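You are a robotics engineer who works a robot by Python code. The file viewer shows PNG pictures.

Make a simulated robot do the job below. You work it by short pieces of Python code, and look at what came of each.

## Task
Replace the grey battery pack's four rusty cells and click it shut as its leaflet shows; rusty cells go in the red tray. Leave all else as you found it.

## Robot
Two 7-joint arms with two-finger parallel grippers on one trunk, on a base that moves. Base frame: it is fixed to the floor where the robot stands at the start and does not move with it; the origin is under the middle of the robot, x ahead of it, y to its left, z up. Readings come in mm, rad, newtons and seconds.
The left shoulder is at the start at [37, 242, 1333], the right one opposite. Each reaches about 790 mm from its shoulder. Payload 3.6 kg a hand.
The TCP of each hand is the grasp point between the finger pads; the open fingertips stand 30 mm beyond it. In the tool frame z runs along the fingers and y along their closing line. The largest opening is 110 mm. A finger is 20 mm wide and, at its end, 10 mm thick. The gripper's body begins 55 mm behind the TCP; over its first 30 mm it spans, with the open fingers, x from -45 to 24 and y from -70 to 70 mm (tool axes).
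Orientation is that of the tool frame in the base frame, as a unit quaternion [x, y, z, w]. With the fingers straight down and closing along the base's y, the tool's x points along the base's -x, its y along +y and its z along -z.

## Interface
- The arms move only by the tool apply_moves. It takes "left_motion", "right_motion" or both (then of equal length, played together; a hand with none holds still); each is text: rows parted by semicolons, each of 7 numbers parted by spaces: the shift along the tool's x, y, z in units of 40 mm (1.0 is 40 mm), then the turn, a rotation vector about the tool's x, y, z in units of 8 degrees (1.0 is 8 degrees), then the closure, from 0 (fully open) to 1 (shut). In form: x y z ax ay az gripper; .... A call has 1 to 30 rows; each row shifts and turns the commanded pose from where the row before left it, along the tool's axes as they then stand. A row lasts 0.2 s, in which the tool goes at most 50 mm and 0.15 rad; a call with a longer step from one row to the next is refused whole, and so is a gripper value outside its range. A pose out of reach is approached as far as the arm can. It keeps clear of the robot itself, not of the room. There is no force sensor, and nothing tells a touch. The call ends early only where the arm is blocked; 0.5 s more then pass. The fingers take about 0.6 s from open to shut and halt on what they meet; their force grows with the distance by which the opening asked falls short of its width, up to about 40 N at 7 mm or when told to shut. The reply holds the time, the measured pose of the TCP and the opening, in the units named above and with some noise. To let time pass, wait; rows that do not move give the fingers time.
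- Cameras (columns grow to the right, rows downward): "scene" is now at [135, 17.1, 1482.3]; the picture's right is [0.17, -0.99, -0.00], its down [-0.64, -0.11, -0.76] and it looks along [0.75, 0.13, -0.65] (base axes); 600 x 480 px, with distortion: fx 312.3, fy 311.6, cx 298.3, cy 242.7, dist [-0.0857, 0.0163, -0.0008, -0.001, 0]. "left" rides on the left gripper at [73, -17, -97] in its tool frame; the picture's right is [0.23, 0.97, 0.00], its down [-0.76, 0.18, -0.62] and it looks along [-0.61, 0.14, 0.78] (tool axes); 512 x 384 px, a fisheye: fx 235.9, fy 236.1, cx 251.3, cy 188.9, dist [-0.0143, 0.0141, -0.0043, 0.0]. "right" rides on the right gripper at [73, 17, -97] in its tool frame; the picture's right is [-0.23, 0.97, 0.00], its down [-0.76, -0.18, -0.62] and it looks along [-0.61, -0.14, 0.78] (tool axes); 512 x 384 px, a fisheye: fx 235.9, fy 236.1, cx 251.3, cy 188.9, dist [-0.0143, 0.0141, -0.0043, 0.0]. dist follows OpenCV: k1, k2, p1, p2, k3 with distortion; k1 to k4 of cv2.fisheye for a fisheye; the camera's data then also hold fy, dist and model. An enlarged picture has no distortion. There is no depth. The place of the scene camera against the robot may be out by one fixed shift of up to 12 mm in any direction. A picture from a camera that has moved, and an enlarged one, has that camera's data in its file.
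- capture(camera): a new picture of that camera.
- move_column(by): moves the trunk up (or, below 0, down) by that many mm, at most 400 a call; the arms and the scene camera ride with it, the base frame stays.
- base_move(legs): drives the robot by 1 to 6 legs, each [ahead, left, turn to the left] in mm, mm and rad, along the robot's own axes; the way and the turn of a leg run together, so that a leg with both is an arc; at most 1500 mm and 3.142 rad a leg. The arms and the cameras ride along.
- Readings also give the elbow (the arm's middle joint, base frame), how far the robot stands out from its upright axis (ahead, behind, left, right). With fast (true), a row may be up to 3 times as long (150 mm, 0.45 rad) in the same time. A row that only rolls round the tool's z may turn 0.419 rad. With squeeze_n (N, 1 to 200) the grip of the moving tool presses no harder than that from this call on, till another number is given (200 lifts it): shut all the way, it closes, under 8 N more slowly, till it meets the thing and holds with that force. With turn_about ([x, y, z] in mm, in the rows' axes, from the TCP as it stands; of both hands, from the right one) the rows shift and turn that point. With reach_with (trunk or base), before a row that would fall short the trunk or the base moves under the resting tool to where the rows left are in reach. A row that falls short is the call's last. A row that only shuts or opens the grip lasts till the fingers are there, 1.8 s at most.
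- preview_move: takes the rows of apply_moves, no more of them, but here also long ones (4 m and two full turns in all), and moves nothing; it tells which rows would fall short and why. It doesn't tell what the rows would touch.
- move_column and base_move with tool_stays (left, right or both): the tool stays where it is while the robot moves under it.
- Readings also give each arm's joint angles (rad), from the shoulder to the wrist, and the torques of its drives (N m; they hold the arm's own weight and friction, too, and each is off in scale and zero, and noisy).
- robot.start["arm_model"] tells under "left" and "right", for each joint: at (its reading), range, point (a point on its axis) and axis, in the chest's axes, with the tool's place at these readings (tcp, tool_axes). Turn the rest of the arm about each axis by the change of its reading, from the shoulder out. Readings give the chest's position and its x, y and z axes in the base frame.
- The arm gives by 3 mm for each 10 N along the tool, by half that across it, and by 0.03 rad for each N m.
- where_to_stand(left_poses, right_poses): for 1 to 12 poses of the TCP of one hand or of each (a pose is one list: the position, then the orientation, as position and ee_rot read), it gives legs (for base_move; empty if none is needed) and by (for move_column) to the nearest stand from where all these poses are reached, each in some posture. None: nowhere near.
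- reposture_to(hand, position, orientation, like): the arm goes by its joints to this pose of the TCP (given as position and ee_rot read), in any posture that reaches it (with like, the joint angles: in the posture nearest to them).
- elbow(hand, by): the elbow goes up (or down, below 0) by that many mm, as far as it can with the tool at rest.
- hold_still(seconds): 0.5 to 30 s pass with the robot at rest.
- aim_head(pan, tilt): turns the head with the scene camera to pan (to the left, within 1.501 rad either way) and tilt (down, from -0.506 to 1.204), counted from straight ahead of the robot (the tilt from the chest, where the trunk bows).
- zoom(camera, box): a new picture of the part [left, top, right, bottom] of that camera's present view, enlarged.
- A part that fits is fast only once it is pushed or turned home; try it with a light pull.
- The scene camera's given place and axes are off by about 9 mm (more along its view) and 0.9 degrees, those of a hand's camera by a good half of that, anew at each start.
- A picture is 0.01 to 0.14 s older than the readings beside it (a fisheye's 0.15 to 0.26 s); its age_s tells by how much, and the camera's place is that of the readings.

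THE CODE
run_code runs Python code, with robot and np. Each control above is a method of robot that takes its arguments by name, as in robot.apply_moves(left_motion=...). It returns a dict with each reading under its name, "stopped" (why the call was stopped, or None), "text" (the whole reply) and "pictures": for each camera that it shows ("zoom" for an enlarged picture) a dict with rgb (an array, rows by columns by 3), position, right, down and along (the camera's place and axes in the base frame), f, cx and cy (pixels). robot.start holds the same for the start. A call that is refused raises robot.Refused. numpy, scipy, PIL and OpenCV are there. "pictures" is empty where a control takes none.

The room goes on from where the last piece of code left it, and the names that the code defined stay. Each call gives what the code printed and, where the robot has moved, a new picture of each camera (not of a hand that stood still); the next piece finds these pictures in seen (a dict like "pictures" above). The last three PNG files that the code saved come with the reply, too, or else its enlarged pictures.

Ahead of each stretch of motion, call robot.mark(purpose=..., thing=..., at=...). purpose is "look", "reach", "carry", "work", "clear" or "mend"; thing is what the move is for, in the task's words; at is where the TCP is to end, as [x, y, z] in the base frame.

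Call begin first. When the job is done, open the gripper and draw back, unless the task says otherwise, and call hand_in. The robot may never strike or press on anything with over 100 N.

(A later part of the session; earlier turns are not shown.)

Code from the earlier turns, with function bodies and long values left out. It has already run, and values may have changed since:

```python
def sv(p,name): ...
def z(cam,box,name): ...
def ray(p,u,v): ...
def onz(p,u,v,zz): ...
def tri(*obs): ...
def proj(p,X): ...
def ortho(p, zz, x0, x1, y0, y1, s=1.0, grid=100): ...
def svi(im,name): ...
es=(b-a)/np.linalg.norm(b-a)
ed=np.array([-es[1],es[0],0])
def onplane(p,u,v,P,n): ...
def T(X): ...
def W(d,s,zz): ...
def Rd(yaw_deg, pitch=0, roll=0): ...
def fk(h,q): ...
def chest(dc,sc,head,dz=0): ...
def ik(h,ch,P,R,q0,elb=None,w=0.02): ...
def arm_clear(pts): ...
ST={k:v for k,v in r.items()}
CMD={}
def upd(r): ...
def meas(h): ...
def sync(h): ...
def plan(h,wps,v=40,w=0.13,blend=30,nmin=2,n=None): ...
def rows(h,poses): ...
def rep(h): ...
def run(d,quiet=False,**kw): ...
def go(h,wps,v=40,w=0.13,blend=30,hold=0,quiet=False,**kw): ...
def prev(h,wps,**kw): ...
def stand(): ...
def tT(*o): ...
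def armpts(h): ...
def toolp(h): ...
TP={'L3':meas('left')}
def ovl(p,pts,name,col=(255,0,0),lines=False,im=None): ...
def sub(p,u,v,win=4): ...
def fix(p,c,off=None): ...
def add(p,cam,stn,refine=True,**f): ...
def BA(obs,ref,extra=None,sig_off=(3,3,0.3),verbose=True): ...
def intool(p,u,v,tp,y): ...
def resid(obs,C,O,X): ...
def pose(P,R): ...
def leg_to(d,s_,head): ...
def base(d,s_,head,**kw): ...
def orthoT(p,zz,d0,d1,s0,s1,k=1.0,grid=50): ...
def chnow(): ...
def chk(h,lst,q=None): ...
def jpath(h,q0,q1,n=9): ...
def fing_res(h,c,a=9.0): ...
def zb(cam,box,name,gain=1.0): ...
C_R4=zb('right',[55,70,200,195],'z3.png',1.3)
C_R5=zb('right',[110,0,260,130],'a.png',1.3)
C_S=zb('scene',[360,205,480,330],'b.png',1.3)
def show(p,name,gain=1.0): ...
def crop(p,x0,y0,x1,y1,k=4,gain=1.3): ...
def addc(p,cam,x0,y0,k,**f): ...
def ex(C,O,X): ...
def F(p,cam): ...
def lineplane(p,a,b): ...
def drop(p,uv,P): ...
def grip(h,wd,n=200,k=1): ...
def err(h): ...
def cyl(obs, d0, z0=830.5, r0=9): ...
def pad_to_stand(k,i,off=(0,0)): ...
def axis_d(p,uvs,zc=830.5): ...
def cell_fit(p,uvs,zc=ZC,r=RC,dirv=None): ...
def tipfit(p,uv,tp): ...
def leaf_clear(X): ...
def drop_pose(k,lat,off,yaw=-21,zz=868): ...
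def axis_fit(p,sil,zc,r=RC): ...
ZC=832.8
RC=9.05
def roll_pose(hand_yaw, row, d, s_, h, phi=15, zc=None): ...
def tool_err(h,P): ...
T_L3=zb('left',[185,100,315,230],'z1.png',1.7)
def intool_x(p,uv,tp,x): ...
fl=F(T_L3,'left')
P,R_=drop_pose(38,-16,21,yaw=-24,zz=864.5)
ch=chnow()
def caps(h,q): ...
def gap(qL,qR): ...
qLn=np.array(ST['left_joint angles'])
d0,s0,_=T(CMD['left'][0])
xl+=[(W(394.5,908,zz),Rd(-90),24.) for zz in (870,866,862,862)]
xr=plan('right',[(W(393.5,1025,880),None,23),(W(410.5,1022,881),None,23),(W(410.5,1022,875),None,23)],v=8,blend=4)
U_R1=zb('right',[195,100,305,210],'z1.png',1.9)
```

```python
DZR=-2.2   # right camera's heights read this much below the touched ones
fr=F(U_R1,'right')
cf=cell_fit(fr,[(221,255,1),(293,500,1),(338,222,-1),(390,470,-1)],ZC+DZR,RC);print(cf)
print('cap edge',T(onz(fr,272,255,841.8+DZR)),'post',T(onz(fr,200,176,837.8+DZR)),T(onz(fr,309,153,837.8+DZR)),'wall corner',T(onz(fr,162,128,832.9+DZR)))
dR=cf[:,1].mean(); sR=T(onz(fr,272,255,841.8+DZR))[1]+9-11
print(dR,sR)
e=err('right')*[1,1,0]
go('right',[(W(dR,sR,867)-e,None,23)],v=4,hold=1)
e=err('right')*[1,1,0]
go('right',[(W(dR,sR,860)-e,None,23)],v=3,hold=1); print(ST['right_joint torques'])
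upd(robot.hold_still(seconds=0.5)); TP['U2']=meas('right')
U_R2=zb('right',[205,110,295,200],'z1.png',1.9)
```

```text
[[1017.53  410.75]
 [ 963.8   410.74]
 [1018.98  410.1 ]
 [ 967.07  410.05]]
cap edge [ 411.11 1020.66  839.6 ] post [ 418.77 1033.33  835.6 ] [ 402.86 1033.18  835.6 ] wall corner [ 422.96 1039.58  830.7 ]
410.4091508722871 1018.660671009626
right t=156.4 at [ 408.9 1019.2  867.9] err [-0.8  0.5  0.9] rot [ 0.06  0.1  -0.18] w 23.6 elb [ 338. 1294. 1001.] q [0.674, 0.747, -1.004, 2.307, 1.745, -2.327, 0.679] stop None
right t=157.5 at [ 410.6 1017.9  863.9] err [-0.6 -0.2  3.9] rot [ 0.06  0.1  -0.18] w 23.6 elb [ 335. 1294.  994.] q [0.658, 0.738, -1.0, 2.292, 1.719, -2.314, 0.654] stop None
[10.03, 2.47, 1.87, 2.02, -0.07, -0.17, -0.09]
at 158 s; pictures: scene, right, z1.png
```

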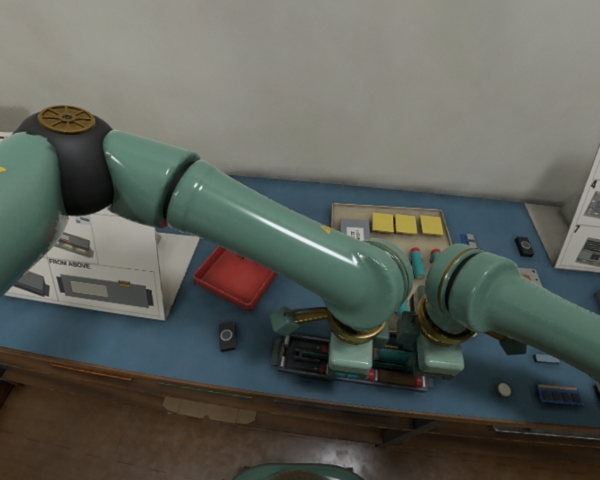

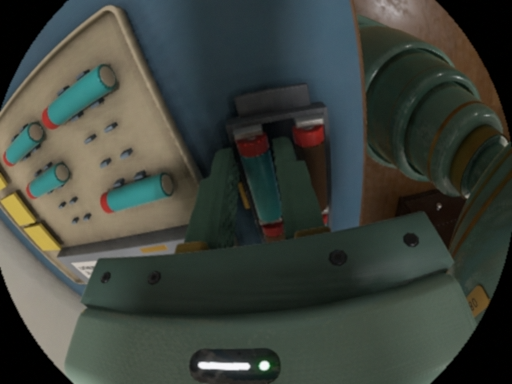

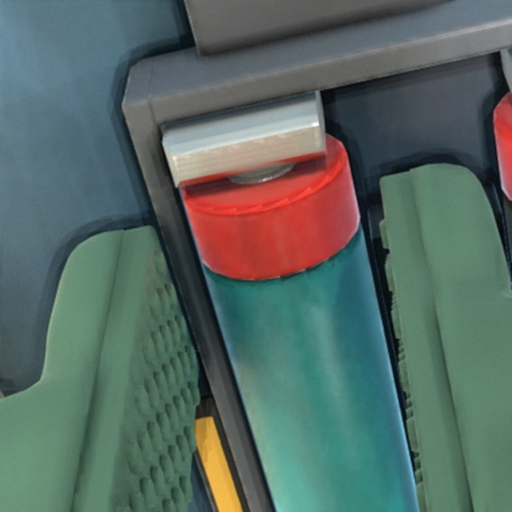

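```python
p_,Rq,g=CMD['right']
go('right',[(p_+[0,0,-1],)],v=3)
grip('right',0,25)
robot.mark(purpose='work',thing='good cell, far right',at=list(W(dR,sR,884)))
p_,Rq,g=CMD['right']
go('right',[(p_+[0,0,8.5],)],v=2.5); print(ST['right_joint torques'])
if ST['right_gripper_width']>16:
    go('right',[(p_+[0,0,25],)],v=5,hold=1)
upd(robot.hold_still(seconds=0.5)); rep('right'); TP['U3']=meas('right')
U_R3=zb('right',[195,100,315,230],'z1.png',1.8)
U_R4=zb('right',[40,90,200,240],'z2.png',1.5)
```

```text
right t=158.5 at [ 410.6 1017.9  863.9] err [-0.6 -0.2  4.9] rot [-0.03  0.16 -0.03] w 23.6 elb [ 333. 1291.  994.] q [0.646, 0.731, -0.984, 2.29, 1.726, -2.332, 0.658] stop None
right t=159.4 at [ 410.5 1017.9  863.9] err [-0.7 -0.2  4.9] rot [-0.03  0.16  0.07] w 17.2 elb [ 332. 1291.  996.] q [0.644, 0.731, -0.983, 2.29, 1.724, -2.33, 0.653] stop None
right t=160.7 at [ 411.5 1019.1  869.1] err [0.3 1.  1.6] rot [-0.03  0.16  0.07] w 17.1 elb [ 336. 1290.  997.] q [0.667, 0.74, -0.993, 2.304, 1.751, -2.339, 0.677] stop None
[10.33, 3.15, 2.32, 2.48, 0.09, -0.23, -0.11]
right t=162.0 at [ 410.1 1018.1  884.9] err [-1.1  0.   0.9] rot [-0.03  0.16  0.07] w 17.1 elb [ 347. 1291. 1011.] q [0.735, 0.754, -1.018, 2.332, 1.831, -2.361, 0.742] stop None
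right t=162.5 at [ 410.2 1018.1  884.8] err [-0.9 -0.   0.8] rot [-0.03  0.16 -0.03] w 17.1 elb [ 347. 1291. 1011.] q [0.735, 0.754, -1.018, 2.332, 1.831, -2.361, 0.742] stop None
at 163 s; pictures: scene, right, z1.png, z2.png
```

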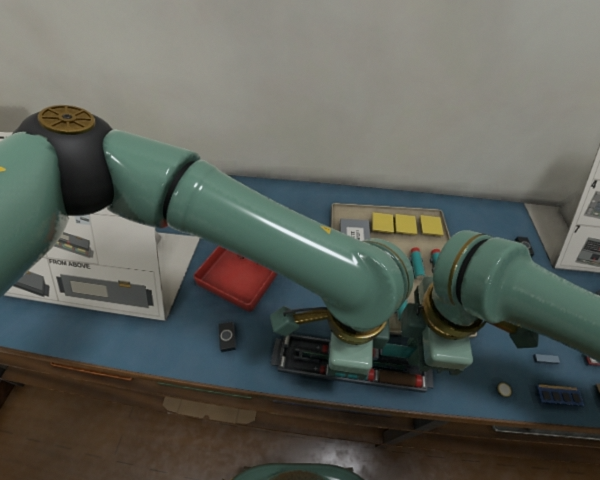

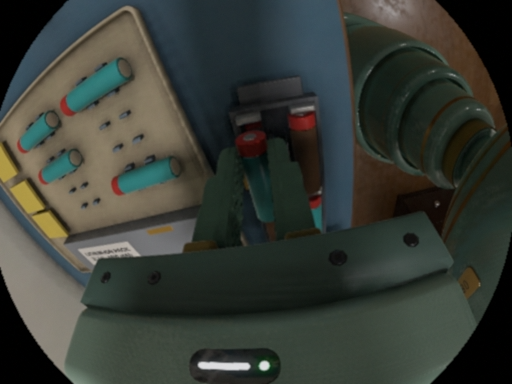

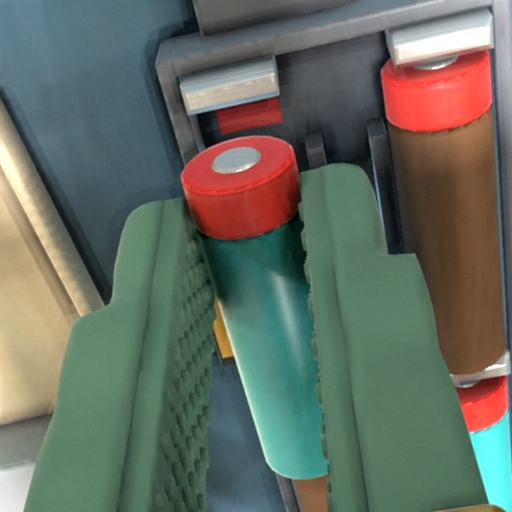

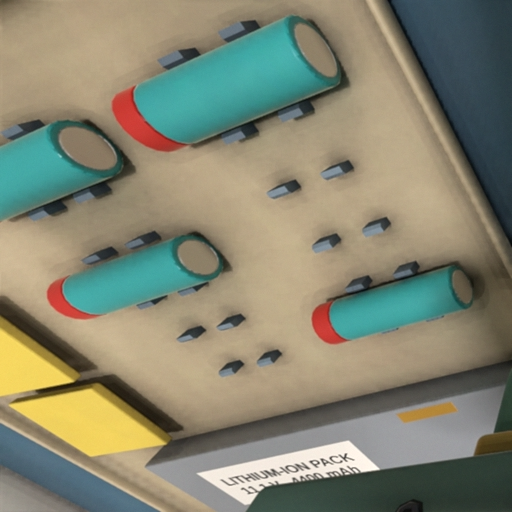

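```python
fs=F(C_S,'scene');fr=F(U_R4,'right')
pg=[tri((fs,*a),(fr,*b)) for a,b in (((285,355),(326,246)),((331,358),(283,191)),((293,398),(376,229)),((341,401),(338,173)))]
print([(T(p_).round(1),e_) for p_,e_ in pg]); REST=np.mean([p_ for p_,_ in pg],0);print(T(REST))
NEW={}
fr4=F(C_R4,'right');fr5=F(C_R5,'right')
for k,obs in dict(FL=((fs,235,435),(fr5,471,383),(fr,462,287)),FR=((fr5,266,150),(fr,316,48)),BL=((fs,295,272),(fr4,376,244),(fr,198,257)),BR=((fs,381,278),(fr4,263,172),(fr,88,147))).items():
    Xk,e_=tri(*obs); NEW[k]=Xk+Rd(4.5)[:,0]*-32.5; print(k,T(Xk).round(1),e_,T(NEW[k]).round(1))
ch=chnow()
chk('right',[(W(420,1020,895),Rd(90)),(REST*[1,1,0]+W(-20,0,866),Rd(4.5))])
chk('right',[(W(400,1000,895),Rd(90)),(W(450,1000,895),Rd(140))]+[(NEW[k]*[1,1,0]+[0,0,862],Rd(184.5)) for k in ('FL','FR','BL','BR')]);
```

```text
[(array([ 520.5, 1037.1,  828.7]), [0.3, 0.3]), (array([ 522.8, 1059.3,  827.7]), [0.2, 0.2]), (array([ 498.3, 1039. ,  828.5]), [0.3, 0.3]), (array([ 499.4, 1060.8,  829.1]), [0.5, 0.5])]
[ 510.26 1049.06  828.49]
FL [ 475.6 1010.1  831.3] [1.1, 0.6, 0.7] [ 508.  1007.6  831.3]
FR [ 483.6 1094.2  828.9] [0.0, 0.0] [ 516.  1091.6  828.9]
BL [ 568.  1045.4  831.6] [0.5, 0.6, 0.3] [ 600.4 1042.9  831.6]
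BR [ 569.8 1087.2  832.8] [0.4, 0.6, 0.3] [ 602.2 1084.7  832.8]
right [ 420. 1020.  895.] e 0.0 elb [ 355. 1294. 1018.] [ 0.77  0.76 -1.01  2.32  1.88 -2.37  0.74]
right [ 490. 1049.  866.] e 0.0 elb [ 353. 1302. 1025.] [ 0.78  0.8  -0.95  2.06  1.73 -2.16  1.83]
right [ 400. 1000.  895.] e 0.0 elb [ 364. 1278. 1014.] [ 0.81  0.71 -1.1   2.36  1.89 -2.4   0.87]
right [ 450. 1000.  895.] e 0.0 elb [ 355. 1256.  989.] [ 0.71  0.61 -0.87  2.2   1.98 -2.6  -0.08]
right [ 508. 1008.  862.] e 0.0 elb [ 320. 1196.  938.] [ 0.53  0.36 -0.53  1.95  1.87 -2.86 -1.07]
right [ 516. 1092.  862.] e 0.0 elb [ 292. 1236.  938.] [ 0.41  0.46 -0.29  1.98  1.89 -2.86 -1.29]
right [ 600. 1043.  862.] e 0.0 elb [ 356. 1163.  954.] [ 0.66  0.25 -0.33  1.59  1.56 -2.69 -1.58]
right [ 602. 1085.  862.] e 0.0 elb [ 350. 1186.  954.] [ 0.63  0.32 -0.26  1.61  1.58 -2.69 -1.65]
at 163 s; pictures: none, as the robot has not moved
```

```python
Rr=Rd(4.5); PR=REST*[1,1,0]+Rr[:,0]*20.5+[0,0,864.5]
robot.mark(purpose='carry',thing='good cell, far right',at=list(PR))
go('right',[(W(415,1024,892),),(PR+[0,0,30],Rr),(PR+[0,0,12],)],v=22,w=0.12,blend=10,hold=1)
upd(robot.hold_still(seconds=0.5)); rep('right'); TP['V1']=meas('right')
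V_R1=zb('right',[175,90,335,250],'z1.png',1.8)
```

```text
right t=165.9 at [ 489.  1051.2  878. ] err [-0.9  0.5  1.5] rot [ 0.14 -0.08  0.23] w 17.1 elb [ 360. 1309. 1038.] q [0.836, 0.826, -0.995, 2.089, 1.768, -2.135, 1.848] stop None
right t=166.4 at [ 488.9 1051.   878.2] err [-0.9  0.4  1.7] rot [ 0.25 -0.06  0.23] w 17.1 elb [ 360. 1309. 1038.] q [0.836, 0.826, -0.995, 2.089, 1.768, -2.136, 1.848] stop None
at 166 s; pictures: scene, right, z1.png
```

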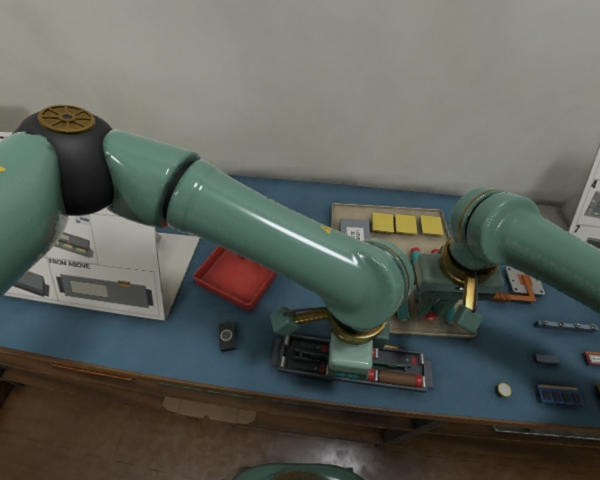

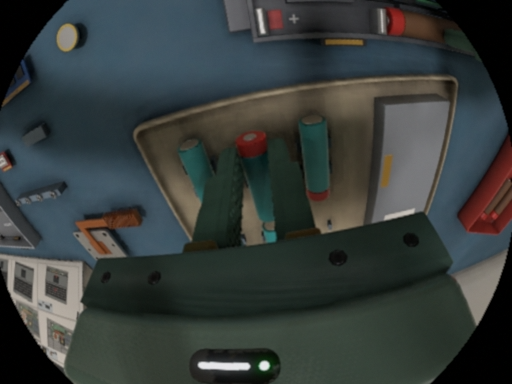

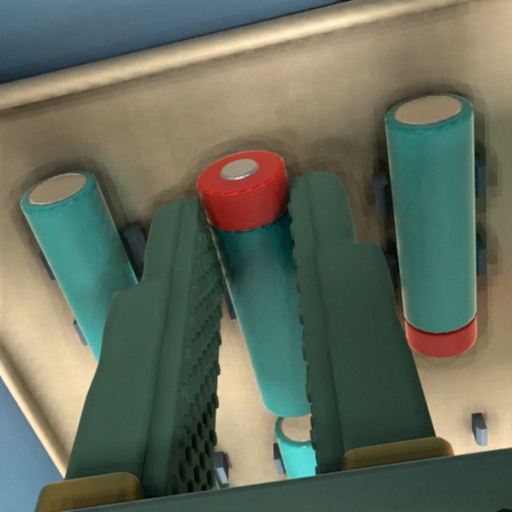

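```python
fr=F(V_R1,'right');a=onz(fr,56,188,831.6);b=onz(fr,428,109,831.6);mid=(a+b)/2
P_,R_=TP['V1']; print(T(a),T(b),'mid in tool',R_.T@(mid-P_),'yaw',np.degrees(np.arctan2((a-b)@ed,(a-b)@es)))
NEW['FL']=b+Rr[:,0]*-32.5;NEW['FR']=a+Rr[:,0]*-32.5
lat=(R_.T@(mid-P_))[1]
p_,Rq,g=CMD['right']
go('right',[((p_+R_[:,1]*lat)*[1,1,0]+[0,0,863.5],)],v=4,hold=1); print(ST['right_joint torques']); RESTPUT=meas('right')
robot.mark(purpose='clear',thing='good cell, far right',at=list(PR+[0,0,30]))
grip('right',24,200,2)
robot.mark(purpose='reach',thing='rusty cell, near right',at=list(W(376.2,1018.7,863)))
d0,s0,_=T(CMD['right'][0])
go('right',[(W(d0,s0,888),None,24),(W(385,1024,888),Rd(88),23),(W(376.4,1019,882),Rd(90),23),(W(376.4,1019,874),None,23)],v=30,blend=8,hold=1)
upd(robot.hold_still(seconds=0.5)); rep('right'); TP['W1']=meas('right')
W_R1=zb('right',[195,100,305,210],'z1.png',1.9)
W_S=zb('scene',[385,270,475,342],'z2.png',1.3)
```

```text
[ 481.04 1096.88  831.6 ] [ 474.74 1012.74  831.6 ] mid in tool [11.42 -3.   46.56] yaw 4.285569109035035
right t=167.7 at [ 489.1 1054.   866. ] err [-1.   0.4  2.5] rot [ 0.25 -0.06  0.23] w 17.1 elb [ 354. 1311. 1034.] q [0.801, 0.824, -0.988, 2.07, 1.717, -2.101, 1.806] stop None
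[11.55, 4.14, 3.83, 1.97, 0.0, -0.13, -0.13]
right t=168.5 at [ 489.7 1053.9  866.1] err [-0.4  0.2  2.6] rot [ 0.39 -0.14 -0.35] w 24.2 elb [ 352. 1310. 1033.] q [0.803, 0.822, -0.988, 2.068, 1.717, -2.101, 1.813] stop None
right t=171.9 at [ 375.  1019.2  874.2] err [-1.4  0.2  0.2] rot [ 0.1  -0.06 -0.18] w 24.2 elb [ 333. 1301. 1001.] q [0.668, 0.771, -1.066, 2.424, 1.752, -2.356, 0.808] stop None
right t=172.4 at [ 375.1 1019.3  874. ] err [-1.3  0.3  0. ] rot [ 0.1  -0.06 -0.18] w 24.2 elb [ 334. 1299. 1002.] q [0.667, 0.771, -1.065, 2.424, 1.752, -2.356, 0.808] stop None
at 172 s; pictures: scene, right, z1.png, z2.png
```

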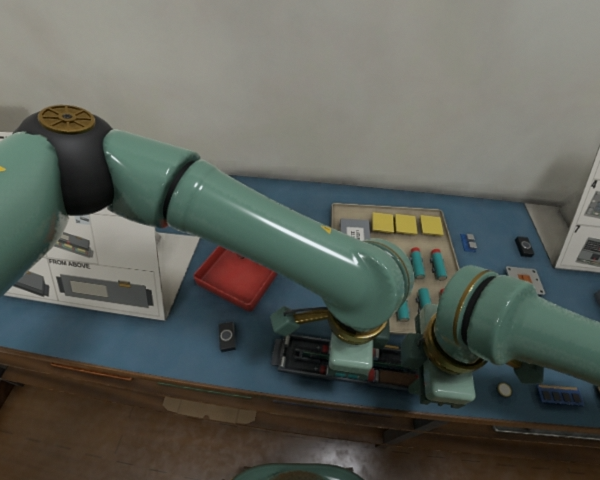

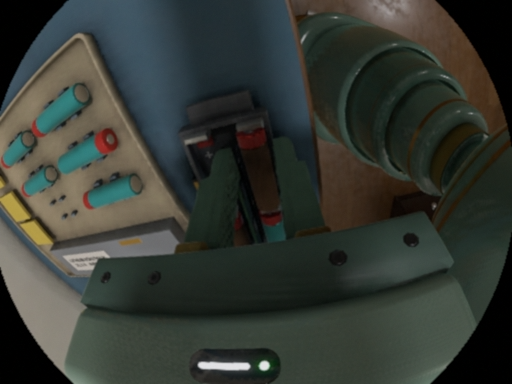

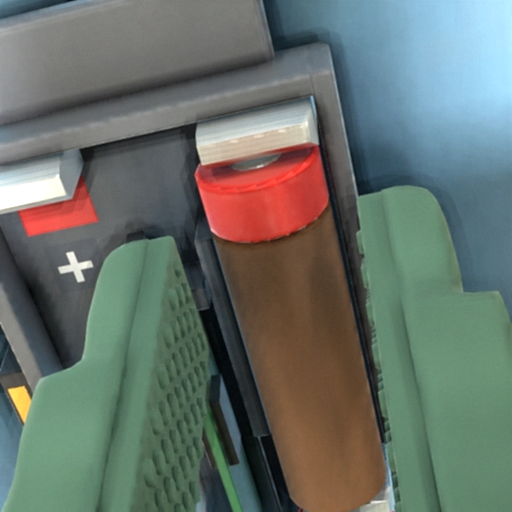

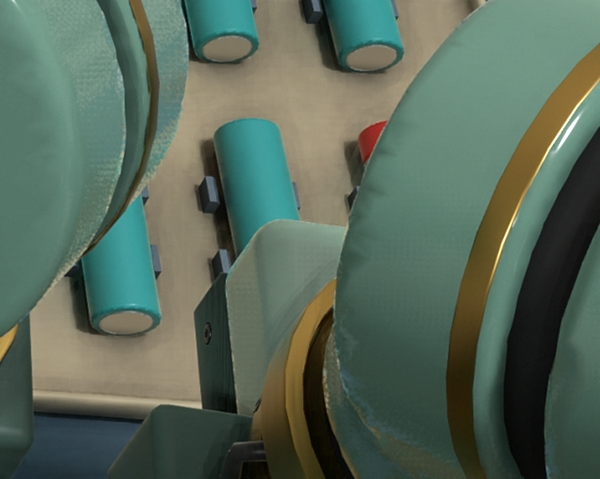

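```python
fr=F(W_R1,'right')
cf=cell_fit(fr,[(215,240,1),(290,490,1),(330,208,-1),(386,465,-1)],ZC+DZR,RC);print(cf)
print('cap edge',T(onz(fr,268,241,841.8+DZR)),'wall corner',T(onz(fr,334,66,832.9+DZR)))
dR=cf[:,1].mean(); sR=T(onz(fr,268,241,841.8+DZR))[1]+9-11.2
print(dR,sR)
e=err('right')*[1,1,0]
go('right',[(W(dR,sR,867.5)-e*0.6,None,23)],v=4,hold=1)
e=err('right')*[1,1,0]
go('right',[(W(dR,sR,859.5)-e,None,23)],v=3,hold=1)
ok=abs(T(meas('right')[0])[0]-dR)<1.3 and meas('right')[0][2]<864.6
if ok:
    grip('right',0,25)
    robot.mark(purpose='work',thing='rusty cell, near right',at=list(W(dR,sR,884)))
    p_,Rq,g=CMD['right']
    go('right',[(p_+[0,0,8],)],v=2.5)
    if ST['right_gripper_width']>16:
        go('right',[(p_+[0,0,25],)],v=5,hold=1)
upd(robot.hold_still(seconds=0.5)); rep('right'); TP['W3']=meas('right')
W_R3=zb('right',[195,100,315,230],'z1.png',1.8)
```

```text
[[1019.7   376.8 ]
 [ 966.82  376.71]
 [1020.93  377.02]
 [ 968.8   376.88]]
cap edge [ 377.11 1022.48  839.6 ] wall corner [ 363.39 1041.68  830.7 ]
376.8516646376856 1020.2817638514355
right t=173.3 at [ 378.  1020.7  868.9] err [0.3 0.6 1.4] rot [ 0.1  -0.06 -0.18] w 24.2 elb [ 330. 1301.  998.] q [0.644, 0.77, -1.056, 2.41, 1.723, -2.34, 0.775] stop None
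right t=174.4 at [ 376.2 1020.9  862.4] err [-0.3  1.2  2.9] rot [ 0.1  -0.06 -0.18] w 24.0 elb [ 324. 1299.  994.] q [0.621, 0.766, -1.052, 2.398, 1.686, -2.325, 0.75] stop None
right t=175.2 at [ 375.4 1020.3  862.6] err [-1.1  0.6  3.1] rot [ 0.    0.   -0.18] w 17.3 elb [ 322. 1301.  995.] q [0.623, 0.766, -1.056, 2.398, 1.689, -2.327, 0.754] stop None
right t=176.5 at [ 376.7 1021.1  868.5] err [0.2 1.4 1. ] rot [ 0.03 -0.16 -0.18] w 17.3 elb [ 330. 1297. 1002.] q [0.649, 0.771, -1.061, 2.409, 1.721, -2.335, 0.775] stop None
right t=177.9 at [ 377.6 1020.7  885.3] err [1.1 1.  0.8] rot [ 0.03 -0.16 -0.18] w 17.3 elb [ 342. 1301. 1012.] q [0.723, 0.782, -1.087, 2.44, 1.806, -2.361, 0.845] stop None
right t=178.4 at [ 377.6 1020.7  885.3] err [1.1 0.9 0.8] rot [ 0.03 -0.16 -0.18] w 17.3 elb [ 342. 1301. 1012.] q [0.723, 0.782, -1.086, 2.44, 1.805, -2.361, 0.845] stop None
at 178 s; pictures: scene, right, z1.png
```

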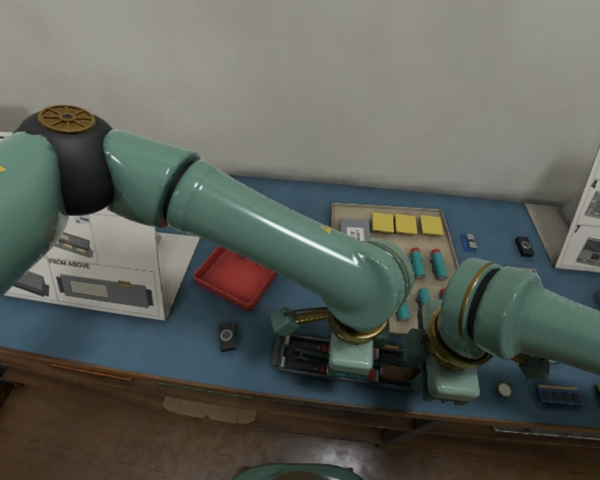

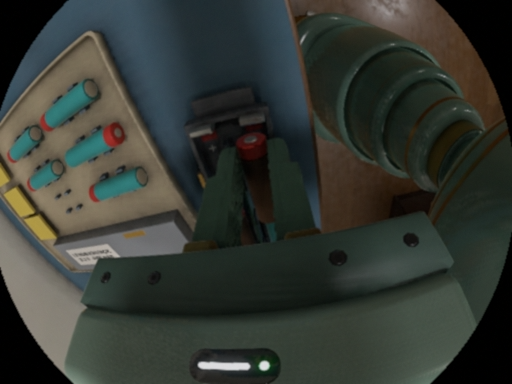

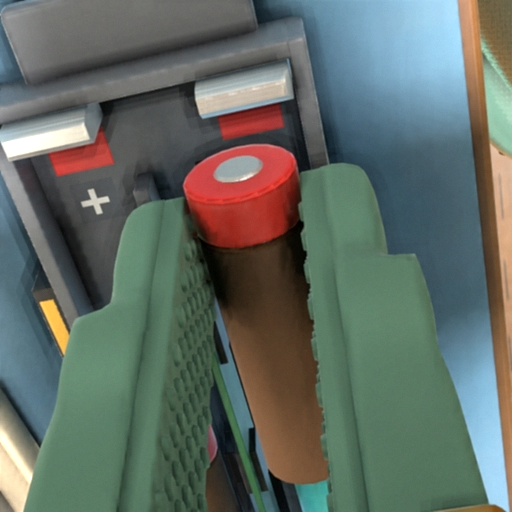

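```python
ch=chnow();qLn=np.array(ST['left_joint angles']);qRn=np.array(ST['right_joint angles'])
Pr,Rr=drop_pose(-20,14,21,yaw=85,zz=866)
qRs=[];q=qRn
for Pq,Rq in ((W(400,1000,898),Rd(90)),(W(480,870,900),Rd(88)),(Pr+[0,0,34],Rr),(Pr,Rr)):
    q,e,pts=ik('right',ch,Pq,Rq,q);qRs.append(q);print(T(Pq).round(),round(e,1),q,T(pts[3]).round())
for PL,yw in ((W(370,720,900),-90),(W(350,700,900),-45),(W(350,700,900),0),(W(360,660,900),-30),(W(360,640,920),0),(W(340,740,900),0)):
    qL,e,pts=ik('left',ch,PL,Rd(yw),qLn); print('   left',T(PL).round(),yw,round(e,1),qL,'gap',[round(gap(qL,q)) for q in qRs],'leaf',round(min(leaf_clear(a)-ra for a,ra in caps('left',qL))))
```

```text
[ 400. 1000.  898.] 0.0 [ 0.83  0.72 -1.11  2.36  1.9  -2.39  0.87] [ 368. 1279. 1017.]
[480. 870. 900.] 0.0 [ 1.01  0.27 -1.14  1.83  1.88 -2.42  0.84] [ 421. 1144. 1016.]
[530. 743. 900.] 0.0 [ 1.14 -0.16 -1.13  1.17  1.63 -2.21  0.56] [ 422. 1009. 1052.]
[530. 743. 866.] 0.0 [ 1.1  -0.16 -1.15  1.11  1.52 -2.1   0.46] [ 414. 1008. 1039.]
   left [370. 720. 900.] -90 0.0 [ 1.72  0.6  -2.03  2.3   1.69 -1.46  0.46] gap [172, 65, 18, 25] leaf 109
   left [350. 700. 900.] -45 0.0 [ 1.75  0.67 -2.09  2.38  1.64 -1.44  1.25] gap [187, 98, 54, 57] leaf 106
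   left [350. 700. 900.] 0 0.0 [ 1.77  0.66 -2.11  2.38  1.64 -1.42  2.04] gap [176, 92, 56, 59] leaf 115
   left [360. 660. 900.] -30 0.0 [ 1.76  0.82 -2.1   2.37  1.65 -1.43  1.34] gap [222, 121, 68, 71] leaf 84
   left [360. 640. 920.] 0 0.0 [ 1.86  0.9  -2.13  2.4   1.71 -1.43  1.79] gap [236, 134, 72, 80] leaf 83
   left [340. 740. 900.] 0 0.0 [ 1.76  0.5  -2.09  2.37  1.64 -1.41  2.19] gap [138, 70, 66, 69] leaf 148
at 178 s; pictures: none, as the robot has not moved
```

```python
Pr,Rr=drop_pose(-27,0,21,yaw=72,zz=866)
robot.mark(purpose='carry',thing='rusty cell, near right',at=list(Pr))
xl=plan('left',[(W(394,905,888),None,30),(W(350,740,900),Rd(0),70)],v=30,blend=12)
xr=plan('right',[(W(385,1018,896),),(W(470,880,900),Rd(85)),(Pr+[0,0,34],Rr),(Pr+[0,0,10],)],v=26,blend=14)
xr=[CMD['right']]*2+xr
print(len(xl),len(xr))
qL=qLn;qR=qRn;gs=[]
for i in range(0,len(xr),2):
    a=xl[min(i,len(xl)-1)];b=xr[i];qL=ik('left',ch,a[0],a[1],qL)[0];qR=ik('right',ch,b[0],b[1],qR)[0];gs.append(round(gap(qL,qR)))
print(gs)
if min(gs)>10:
    run({'left':xl,'right':xr+[xr[-1]]})
    print(ST['right_gripper_width'])
```

```text
14 17
[9, 24, 7, 6, 11, 15, 27, 45, 52]
at 178 s; pictures: none, as the robot has not moved
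```

```python
xr=[CMD['right']]*3+xr
qL=qLn;qR=qRn;gs=[]
for i in range(0,len(xr),2):
    a=xl[min(i,len(xl)-1)];b=xr[i];qL=ik('left',ch,a[0],a[1],qL)[0];qR=ik('right',ch,b[0],b[1],qR)[0];gs.append(round(gap(qL,qR)))
print(gs)
if min(gs[1:])>18:
    run({'left':xl,'right':xr+[xr[-1]]})
```

```text
[9, 27, 52, 54, 43, 43, 49, 31, 36, 50]
left t=183.2 at [350.9 739.5 901.1] err [ 0.9 -0.5  1.1] rot [0.11 0.02 0.17] w 70.0 elb [ 371.  488. 1224.] q [1.827, 0.469, -2.149, 2.342, 1.644, -1.328, 2.142] stop None
right t=183.2 at [524.3 726.8 875.4] err [ 0.5  0.4 -0.6] rot [0.16 0.01 0.1 ] w 17.3 elb [ 403.  989. 1038.] q [1.087, -0.232, -1.096, 1.066, 1.484, -2.145, 0.702] stop None
at 183 s; pictures: scene, right, left
```

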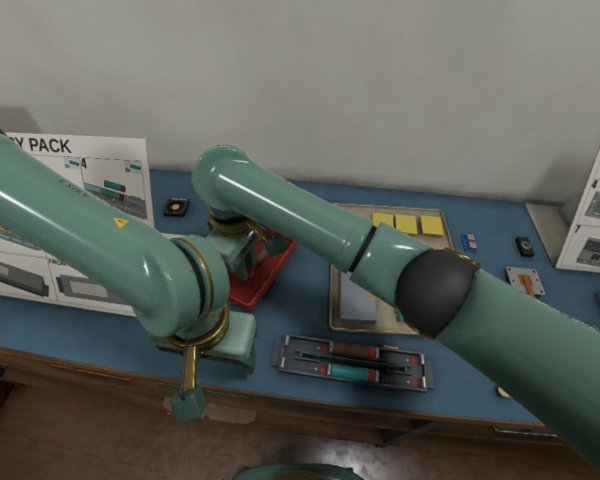

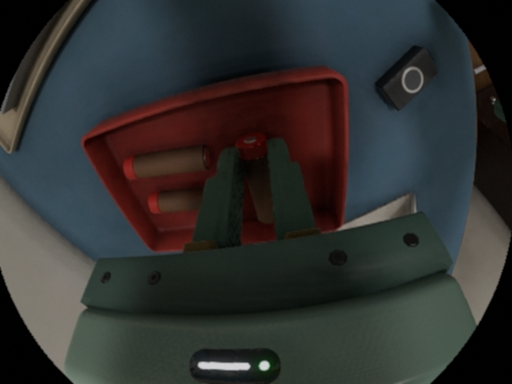

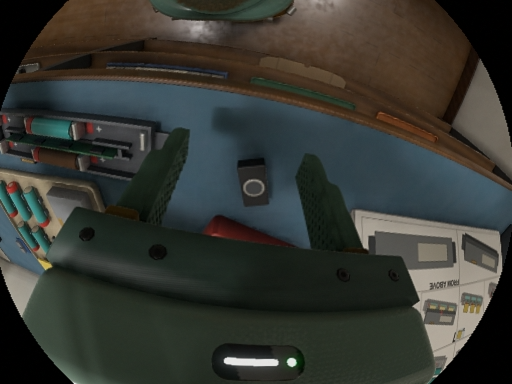

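```python
X_S=zb('scene',[268,320,443,410],'z2.png',1.4)
go('right',[(Pr+[0,0,0.5],)],v=5,hold=1)
robot.mark(purpose='clear',thing='rusty cell, near right',at=list(Pr+[0,0,35]))
grip('right',26,200,2)
robot.mark(purpose='reach',thing='rusty cell, middle far',at=list(W(411,927,869)))
xr=plan('right',[(Pr+[0,0,32],None,26),(W(400,1035,893),Rd(90),0),(W(393.5,1054.5,880),None,0),(W(393.5,1054.5,861),None,0)],v=36,blend=12)
xr+=[(W(393.5,1054.5,zz),Rd(90),0.) for zz in (856,851,847.5,847.5)]
xl=[CMD['left']]*8+plan('left',[(W(405,915,898),None,74),(W(411,927,882),None,74)],v=28,blend=12)
qL=np.array(ST['left_joint angles']);qR=np.array(ST['right_joint angles']);gs=[]
for i in range(0,max(len(xr),len(xl)),2):
    a=xl[min(i,len(xl)-1)];b=xr[min(i,len(xr)-1)];qL=ik('left',ch,a[0],a[1],qL)[0];qR=ik('right',ch,b[0],b[1],qR)[0];gs.append(round(gap(qL,qR)))
print(len(xl),len(xr),gs,qL)
svi(orthoT(F(X_S,'scene'),831,350,440,790,1070,4,grid=10),'z1.png')
```

```text
right t=184.1 at [523.9 726.6 867.2] err [0.1 0.2 0.7] rot [0.16 0.01 0.1 ] w 17.3 elb [ 404.  991. 1038.] q [1.075, -0.232, -1.103, 1.052, 1.457, -2.114, 0.675] stop None
right t=184.9 at [523.7 726.4 867.2] err [-0.   0.   0.7] rot [0.16 0.01 0.1 ] w 26.3 elb [ 404.  991. 1038.] q [1.075, -0.232, -1.103, 1.051, 1.457, -2.114, 0.675] stop None
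17 17 [50, 29, 36, 69, 96, 102, 86, 36, 11] [ 1.7  -0.12 -1.99  1.7   1.9  -1.37  2.08]
at 185 s; pictures: scene, right, z2.png, z1.png
```

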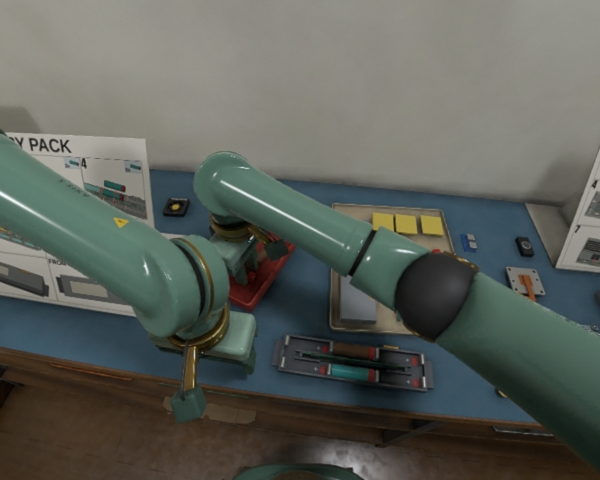

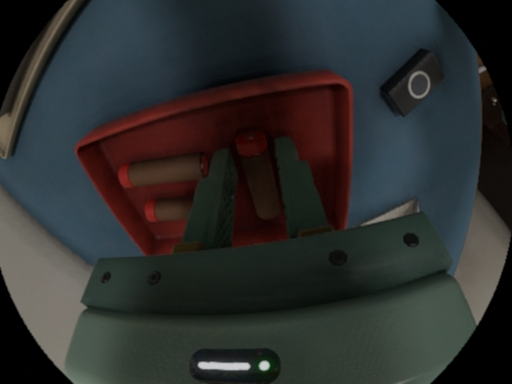

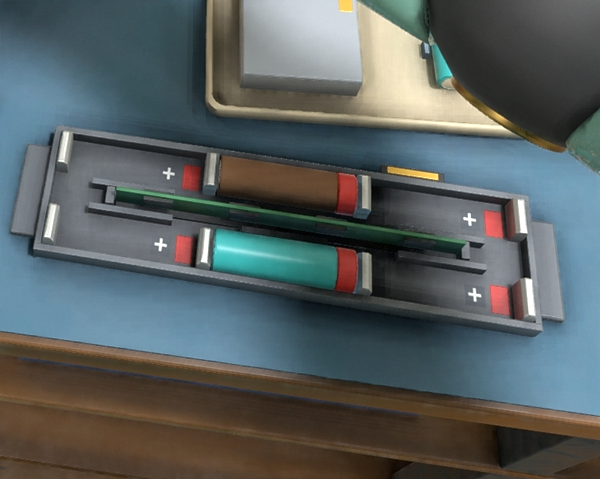

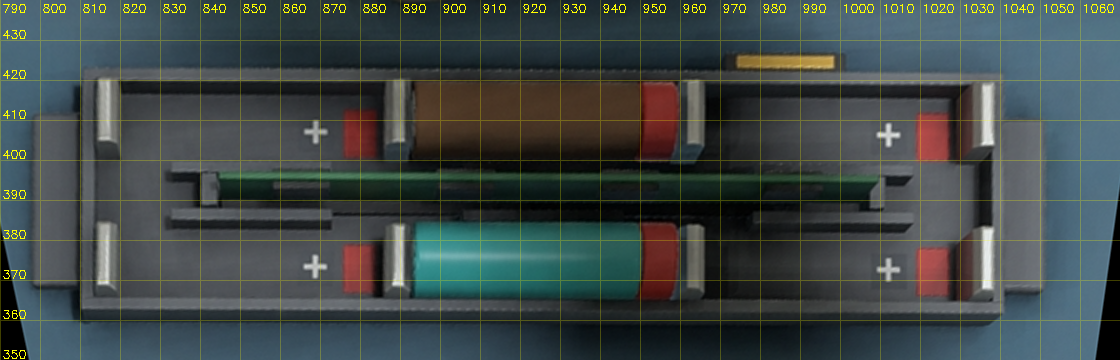

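```python
run({'left':xl+[xl[-1]],'right':xr},squeeze_n=200)
upd(robot.hold_still(seconds=0.5)); rep('left'); TP['Y1']=meas('left'); print(ST['right_joint torques'])
Y_L1=zb('left',[160,85,340,235],'z1.png',1.7)
Y_R1=zb('right',[195,110,315,230],'z2.png',1.7)
```

```text
left t=189.0 at [410.9 928.7 881.7] err [-0.1  1.7 -0.3] rot [0.09 0.13 0.06] w 73.4 elb [ 415.  665. 1192.] q [1.71, -0.129, -2.0, 1.698, 1.908, -1.353, 2.077] stop None
right t=189.0 at [ 394.8 1057.   855. ] err [1.3 2.5 7.5] rot [-0.06 -0.1  -0.18] w 0.0 elb [ 293. 1325. 1000.] q [0.482, 0.845, -0.871, 2.368, 1.637, -2.26, 0.538] stop None
left t=189.5 at [410.8 928.8 881.8] err [-0.2  1.8 -0.2] rot [0.09 0.13 0.06] w 73.4 elb [ 415.  665. 1192.] q [1.71, -0.129, -2.0, 1.698, 1.906, -1.353, 2.077] stop None
[4.48, 3.26, -0.9, -0.58, -0.27, 0.25, -0.09]
at 189 s; pictures: scene, right, left, z1.png, z2.png
```

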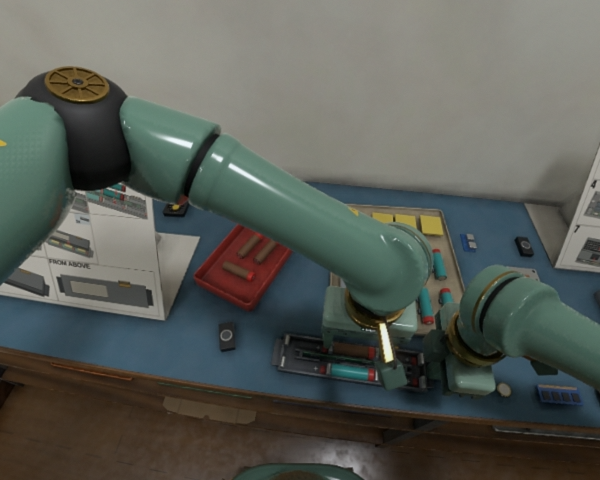

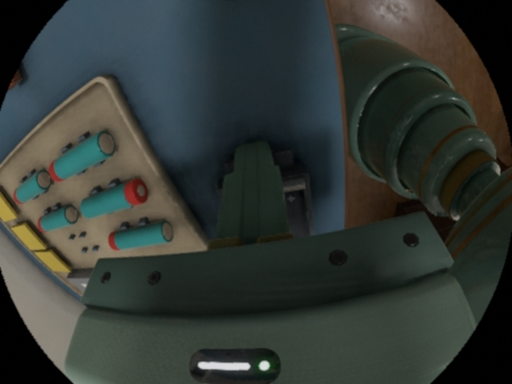

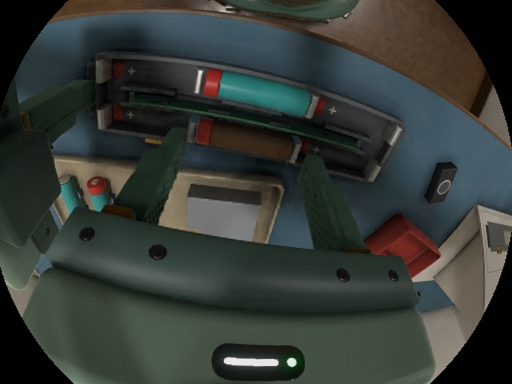

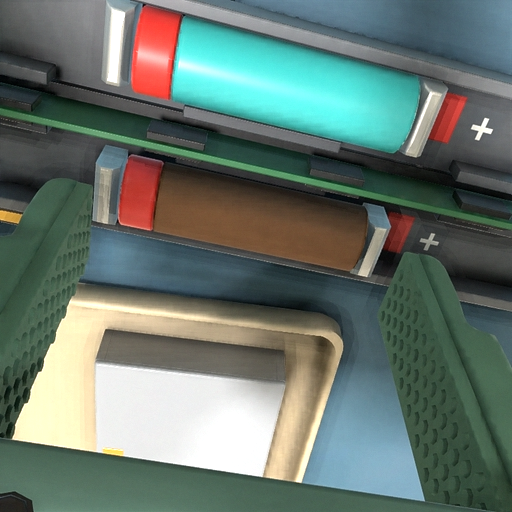

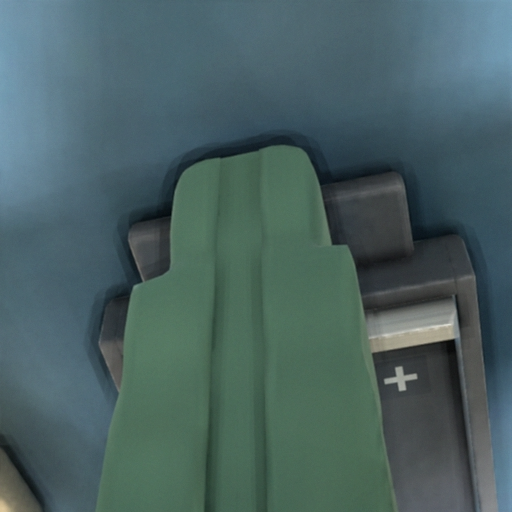

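```python
fl=F(Y_L1,'left')
for zz in (836,837.8):
    pp=[onz(fl,*uv,zz) for uv in ((104,170),(101,223),(383,228),(368,275))]; print([T(x).round(1) for x in pp],T(np.mean(pp,0)))
print('cell ends',T(onz(fl,123,205,840)),T(onz(fl,361,252,840)))
cM=np.mean([onz(fl,*uv,836.5) for uv in ((104,170),(101,223),(383,228),(368,275))],0); dM,sM,_=T(cM); dM-=0.7
e=err('left')*[1,1,0]
go('left',[(W(dM,sM,873.5)-e*0.6,None,72)],v=4,hold=1)
e=err('left')*[1,1,0]
go('left',[(W(dM,sM,865)-e,None,72)],v=3,hold=1)
upd(robot.hold_still(seconds=0.5)); rep('left'); TP['Y2']=meas('left')
Y_L2=zb('left',[160,85,340,235],'z1.png',1.8)
```

```text
[array([405. , 964.9, 836. ]), array([419.4, 964.6, 836. ]), array([404.4, 893.7, 836. ]), array([418.8, 892.6, 836. ])] [411.88 928.97 836.  ]
[array([404.2, 964.6, 837.8]), array([418.4, 964.3, 837.8]), array([403.6, 894.4, 837.8]), array([417.8, 893.3, 837.8])] [410.96 929.15 837.8 ]
cell ends [411.02 959.12 840.  ] [410.34 898.25 840.  ]
left t=190.5 at [411.  928.9 874.6] err [-0.   0.9  1.1] rot [0.09 0.13 0.06] w 73.4 elb [ 417.  669. 1184.] q [1.691, -0.136, -2.011, 1.684, 1.888, -1.344, 2.073] stop None
left t=191.6 at [411.1 929.6 867.8] err [0.2 1.4 2.8] rot [-0.02  0.11  0.06] w 72.9 elb [ 413.  665. 1181.] q [1.677, -0.138, -2.021, 1.676, 1.871, -1.335, 2.072] stop None
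left t=192.1 at [411.1 929.6 867.8] err [0.2 1.4 2.8] rot [-0.02  0.11  0.06] w 72.9 elb [ 413.  665. 1181.] q [1.677, -0.138, -2.019, 1.676, 1.871, -1.335, 2.072] stop None
at 192 s; pictures: scene, left, z1.png
```

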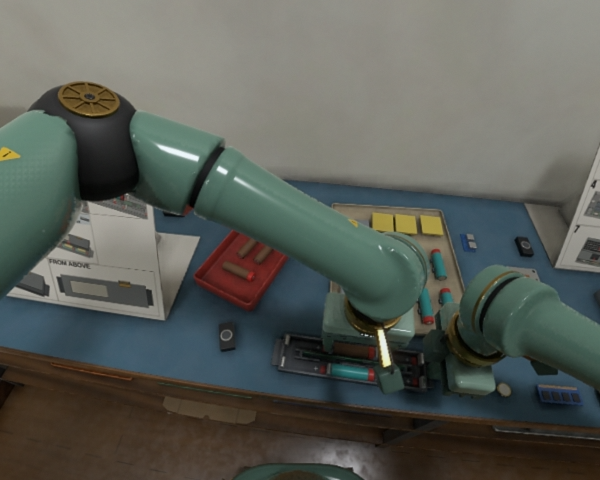

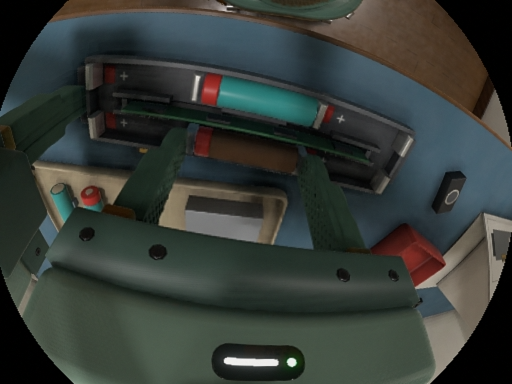

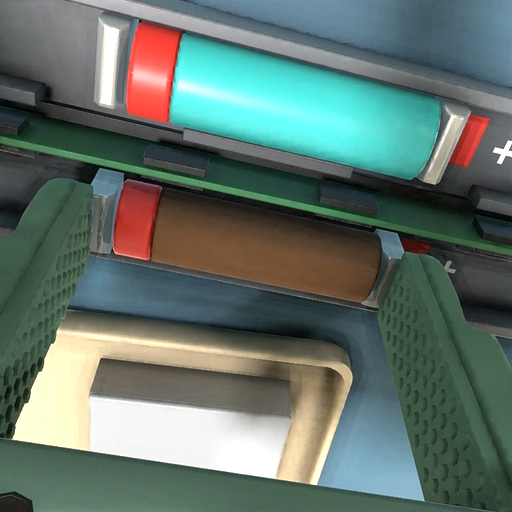

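```python
p_,Rq,g=CMD['left']
run({'left':[(p_+[0,0,1.6],Rq,72.),(p_+[0,0,1.8],Rq,0.)]},squeeze_n=25)
if 60<ST['left_gripper_width']<67:
    robot.mark(purpose='work',thing='rusty cell, middle far',at=list(W(dM,sM,888)))
    p_,Rq,g=CMD['left']
    go('left',[(p_+[0,0,5.5],)],v=2)
    if ST['left_gripper_width']>60: go('left',[(p_+[0,0,21],)],v=5,hold=1)
upd(robot.hold_still(seconds=0.5)); rep('left'); rep('right'); TP['Y3']=meas('left')
Y_L3=zb('left',[160,85,340,235],'z1.png',1.8)
```

```text
left t=193.0 at [411.2 929.2 867.9] err [0.2 1.  1.1] rot [ 0.13 -0.09  0.28] w 63.9 elb [ 413.  665. 1181.] q [1.679, -0.136, -2.021, 1.679, 1.869, -1.335, 2.075] stop None
left t=194.0 at [410.9 927.4 873.3] err [-0.  -0.7  1. ] rot [ 0.13 -0.09  0.17] w 63.9 elb [ 414.  667. 1184.] q [1.689, -0.136, -2.014, 1.682, 1.881, -1.34, 2.075] stop None
left t=195.3 at [410.5 929.5 888.8] err [-0.4  1.4  1. ] rot [ 0.13 -0.09  0.17] w 63.9 elb [ 417.  665. 1198.] q [1.726, -0.129, -1.993, 1.707, 1.916, -1.356, 2.084] stop None
left t=195.8 at [410.6 929.4 888.7] err [-0.4  1.3  0.9] rot [ 0.13 -0.09  0.17] w 63.9 elb [ 417.  665. 1198.] q [1.726, -0.129, -1.993, 1.707, 1.918, -1.356, 2.084] stop None
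right t=195.8 at [ 394.8 1057.   855. ] err [1.3 2.5 7.5] rot [-0.06 -0.1  -0.18] w 0.0 elb [ 293. 1325. 1000.] q [0.482, 0.845, -0.871, 2.37, 1.637, -2.26, 0.539] stop None
at 196 s; pictures: scene, left, z1.png
```

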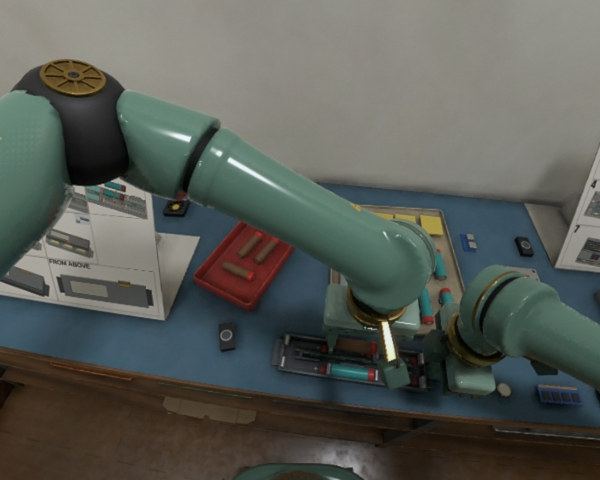

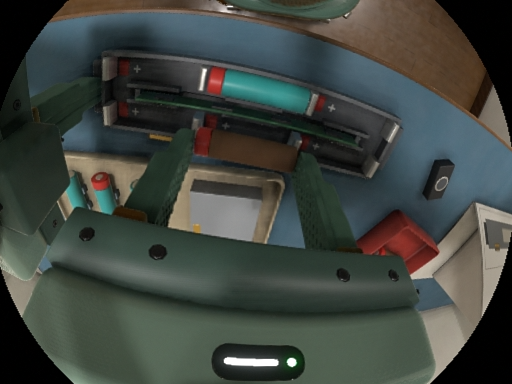

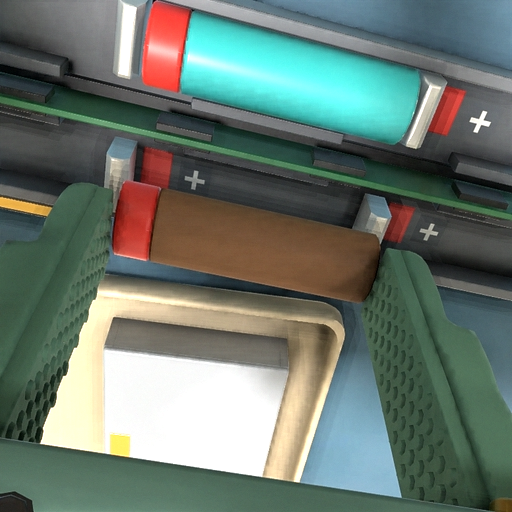

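```python
Pl,Rl=drop_pose(-57,4,0,yaw=-21,zz=870)
RN_=Rd(184.4)
def pick_pose(k,off):   # off>0: grip toward the minus end
    return NEW[k]*[1,1,0]-RN_[:,0]*off+[0,0,863.5]
Pp=pick_pose('FL',21); print(T(Pp))
xl=plan('left',[(W(415,915,903),),(Pl+[0,0,33],Rl),(Pl+[0,0,8],)],v=28,blend=14)
xr=[CMD['right']]*3+plan('right',[(W(394,1056,885),None,8),(W(440,1040,895),Rd(135),24),(Pp+[0,0,26],RN_,26),(Pp+[0,0,14],None,26)],v=28,blend=12)
print(len(xl),len(xr),robot.preview_move(right_motion=rows('right',xr))['text'])
qL=np.array(ST['left_joint angles']);qR=np.array(ST['right_joint angles']);gs=[]
for i in range(0,max(len(xr),len(xl)),2):
    a=xl[min(i,len(xl)-1)];b=xr[min(i,len(xr)-1)];qL=ik('left',ch,a[0],a[1],qL)[0];qR=ik('right',ch,b[0],b[1],qR)[0];gs.append(round(gap(qL,qR)))
print(gs,'leaf',round(min(leaf_clear(a)-ra for a,ra in caps('left',qL))),qR)
```

```text
[ 486.2 1011.8  863.5]
11 19 every row is in reach
[17, 70, 117, 160, 207, 212, 198, 186, 175, 171] leaf 35 [ 0.61  0.53 -0.7   2.06  1.91 -2.68 -1.02]
at 196 s; pictures: scene
```

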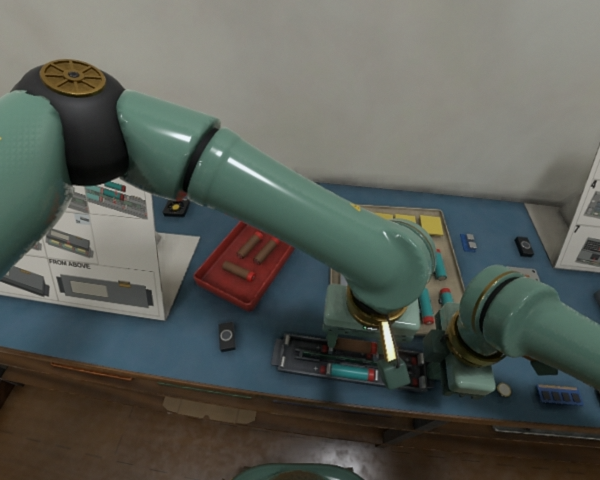

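```python
robot.mark(purpose='carry',thing='rusty cell, middle far',at=list(Pl))
run({'left':xl,'right':xr+[xr[-1]]})
Z_L1=zb('left',[130,40,390,260],'z2.png',1.5)
upd(robot.hold_still(seconds=0.5)); rep('right'); TP['Z1']=meas('right')
Z_R1=zb('right',[180,40,320,200],'z1.png',1.7)
```

```text
left t=200.2 at [502.8 699.2 878.1] err [ 2.  -0.4  0.1] rot [-0.11 -0.    0.06] w 63.9 elb [ 363.  470. 1180.] q [1.667, 0.527, -1.96, 1.778, 1.848, -1.395, 1.171] stop None
right t=200.2 at [ 486.7 1011.3  878.1] err [ 0.5 -0.5  0.6] rot [ 0.16 -0.2  -0.  ] w 25.6 elb [ 357. 1262.  995.] q [0.731, 0.627, -0.86, 2.061, 1.826, -2.424, -1.11] stop None
right t=200.7 at [ 486.5 1011.3  878. ] err [ 0.3 -0.5  0.5] rot [ 0.14 -0.09 -0.11] w 25.6 elb [ 357. 1262.  995.] q [0.731, 0.627, -0.86, 2.061, 1.826, -2.424, -1.11] stop None
at 201 s; pictures: scene, right, left, z2.png, z1.png
```

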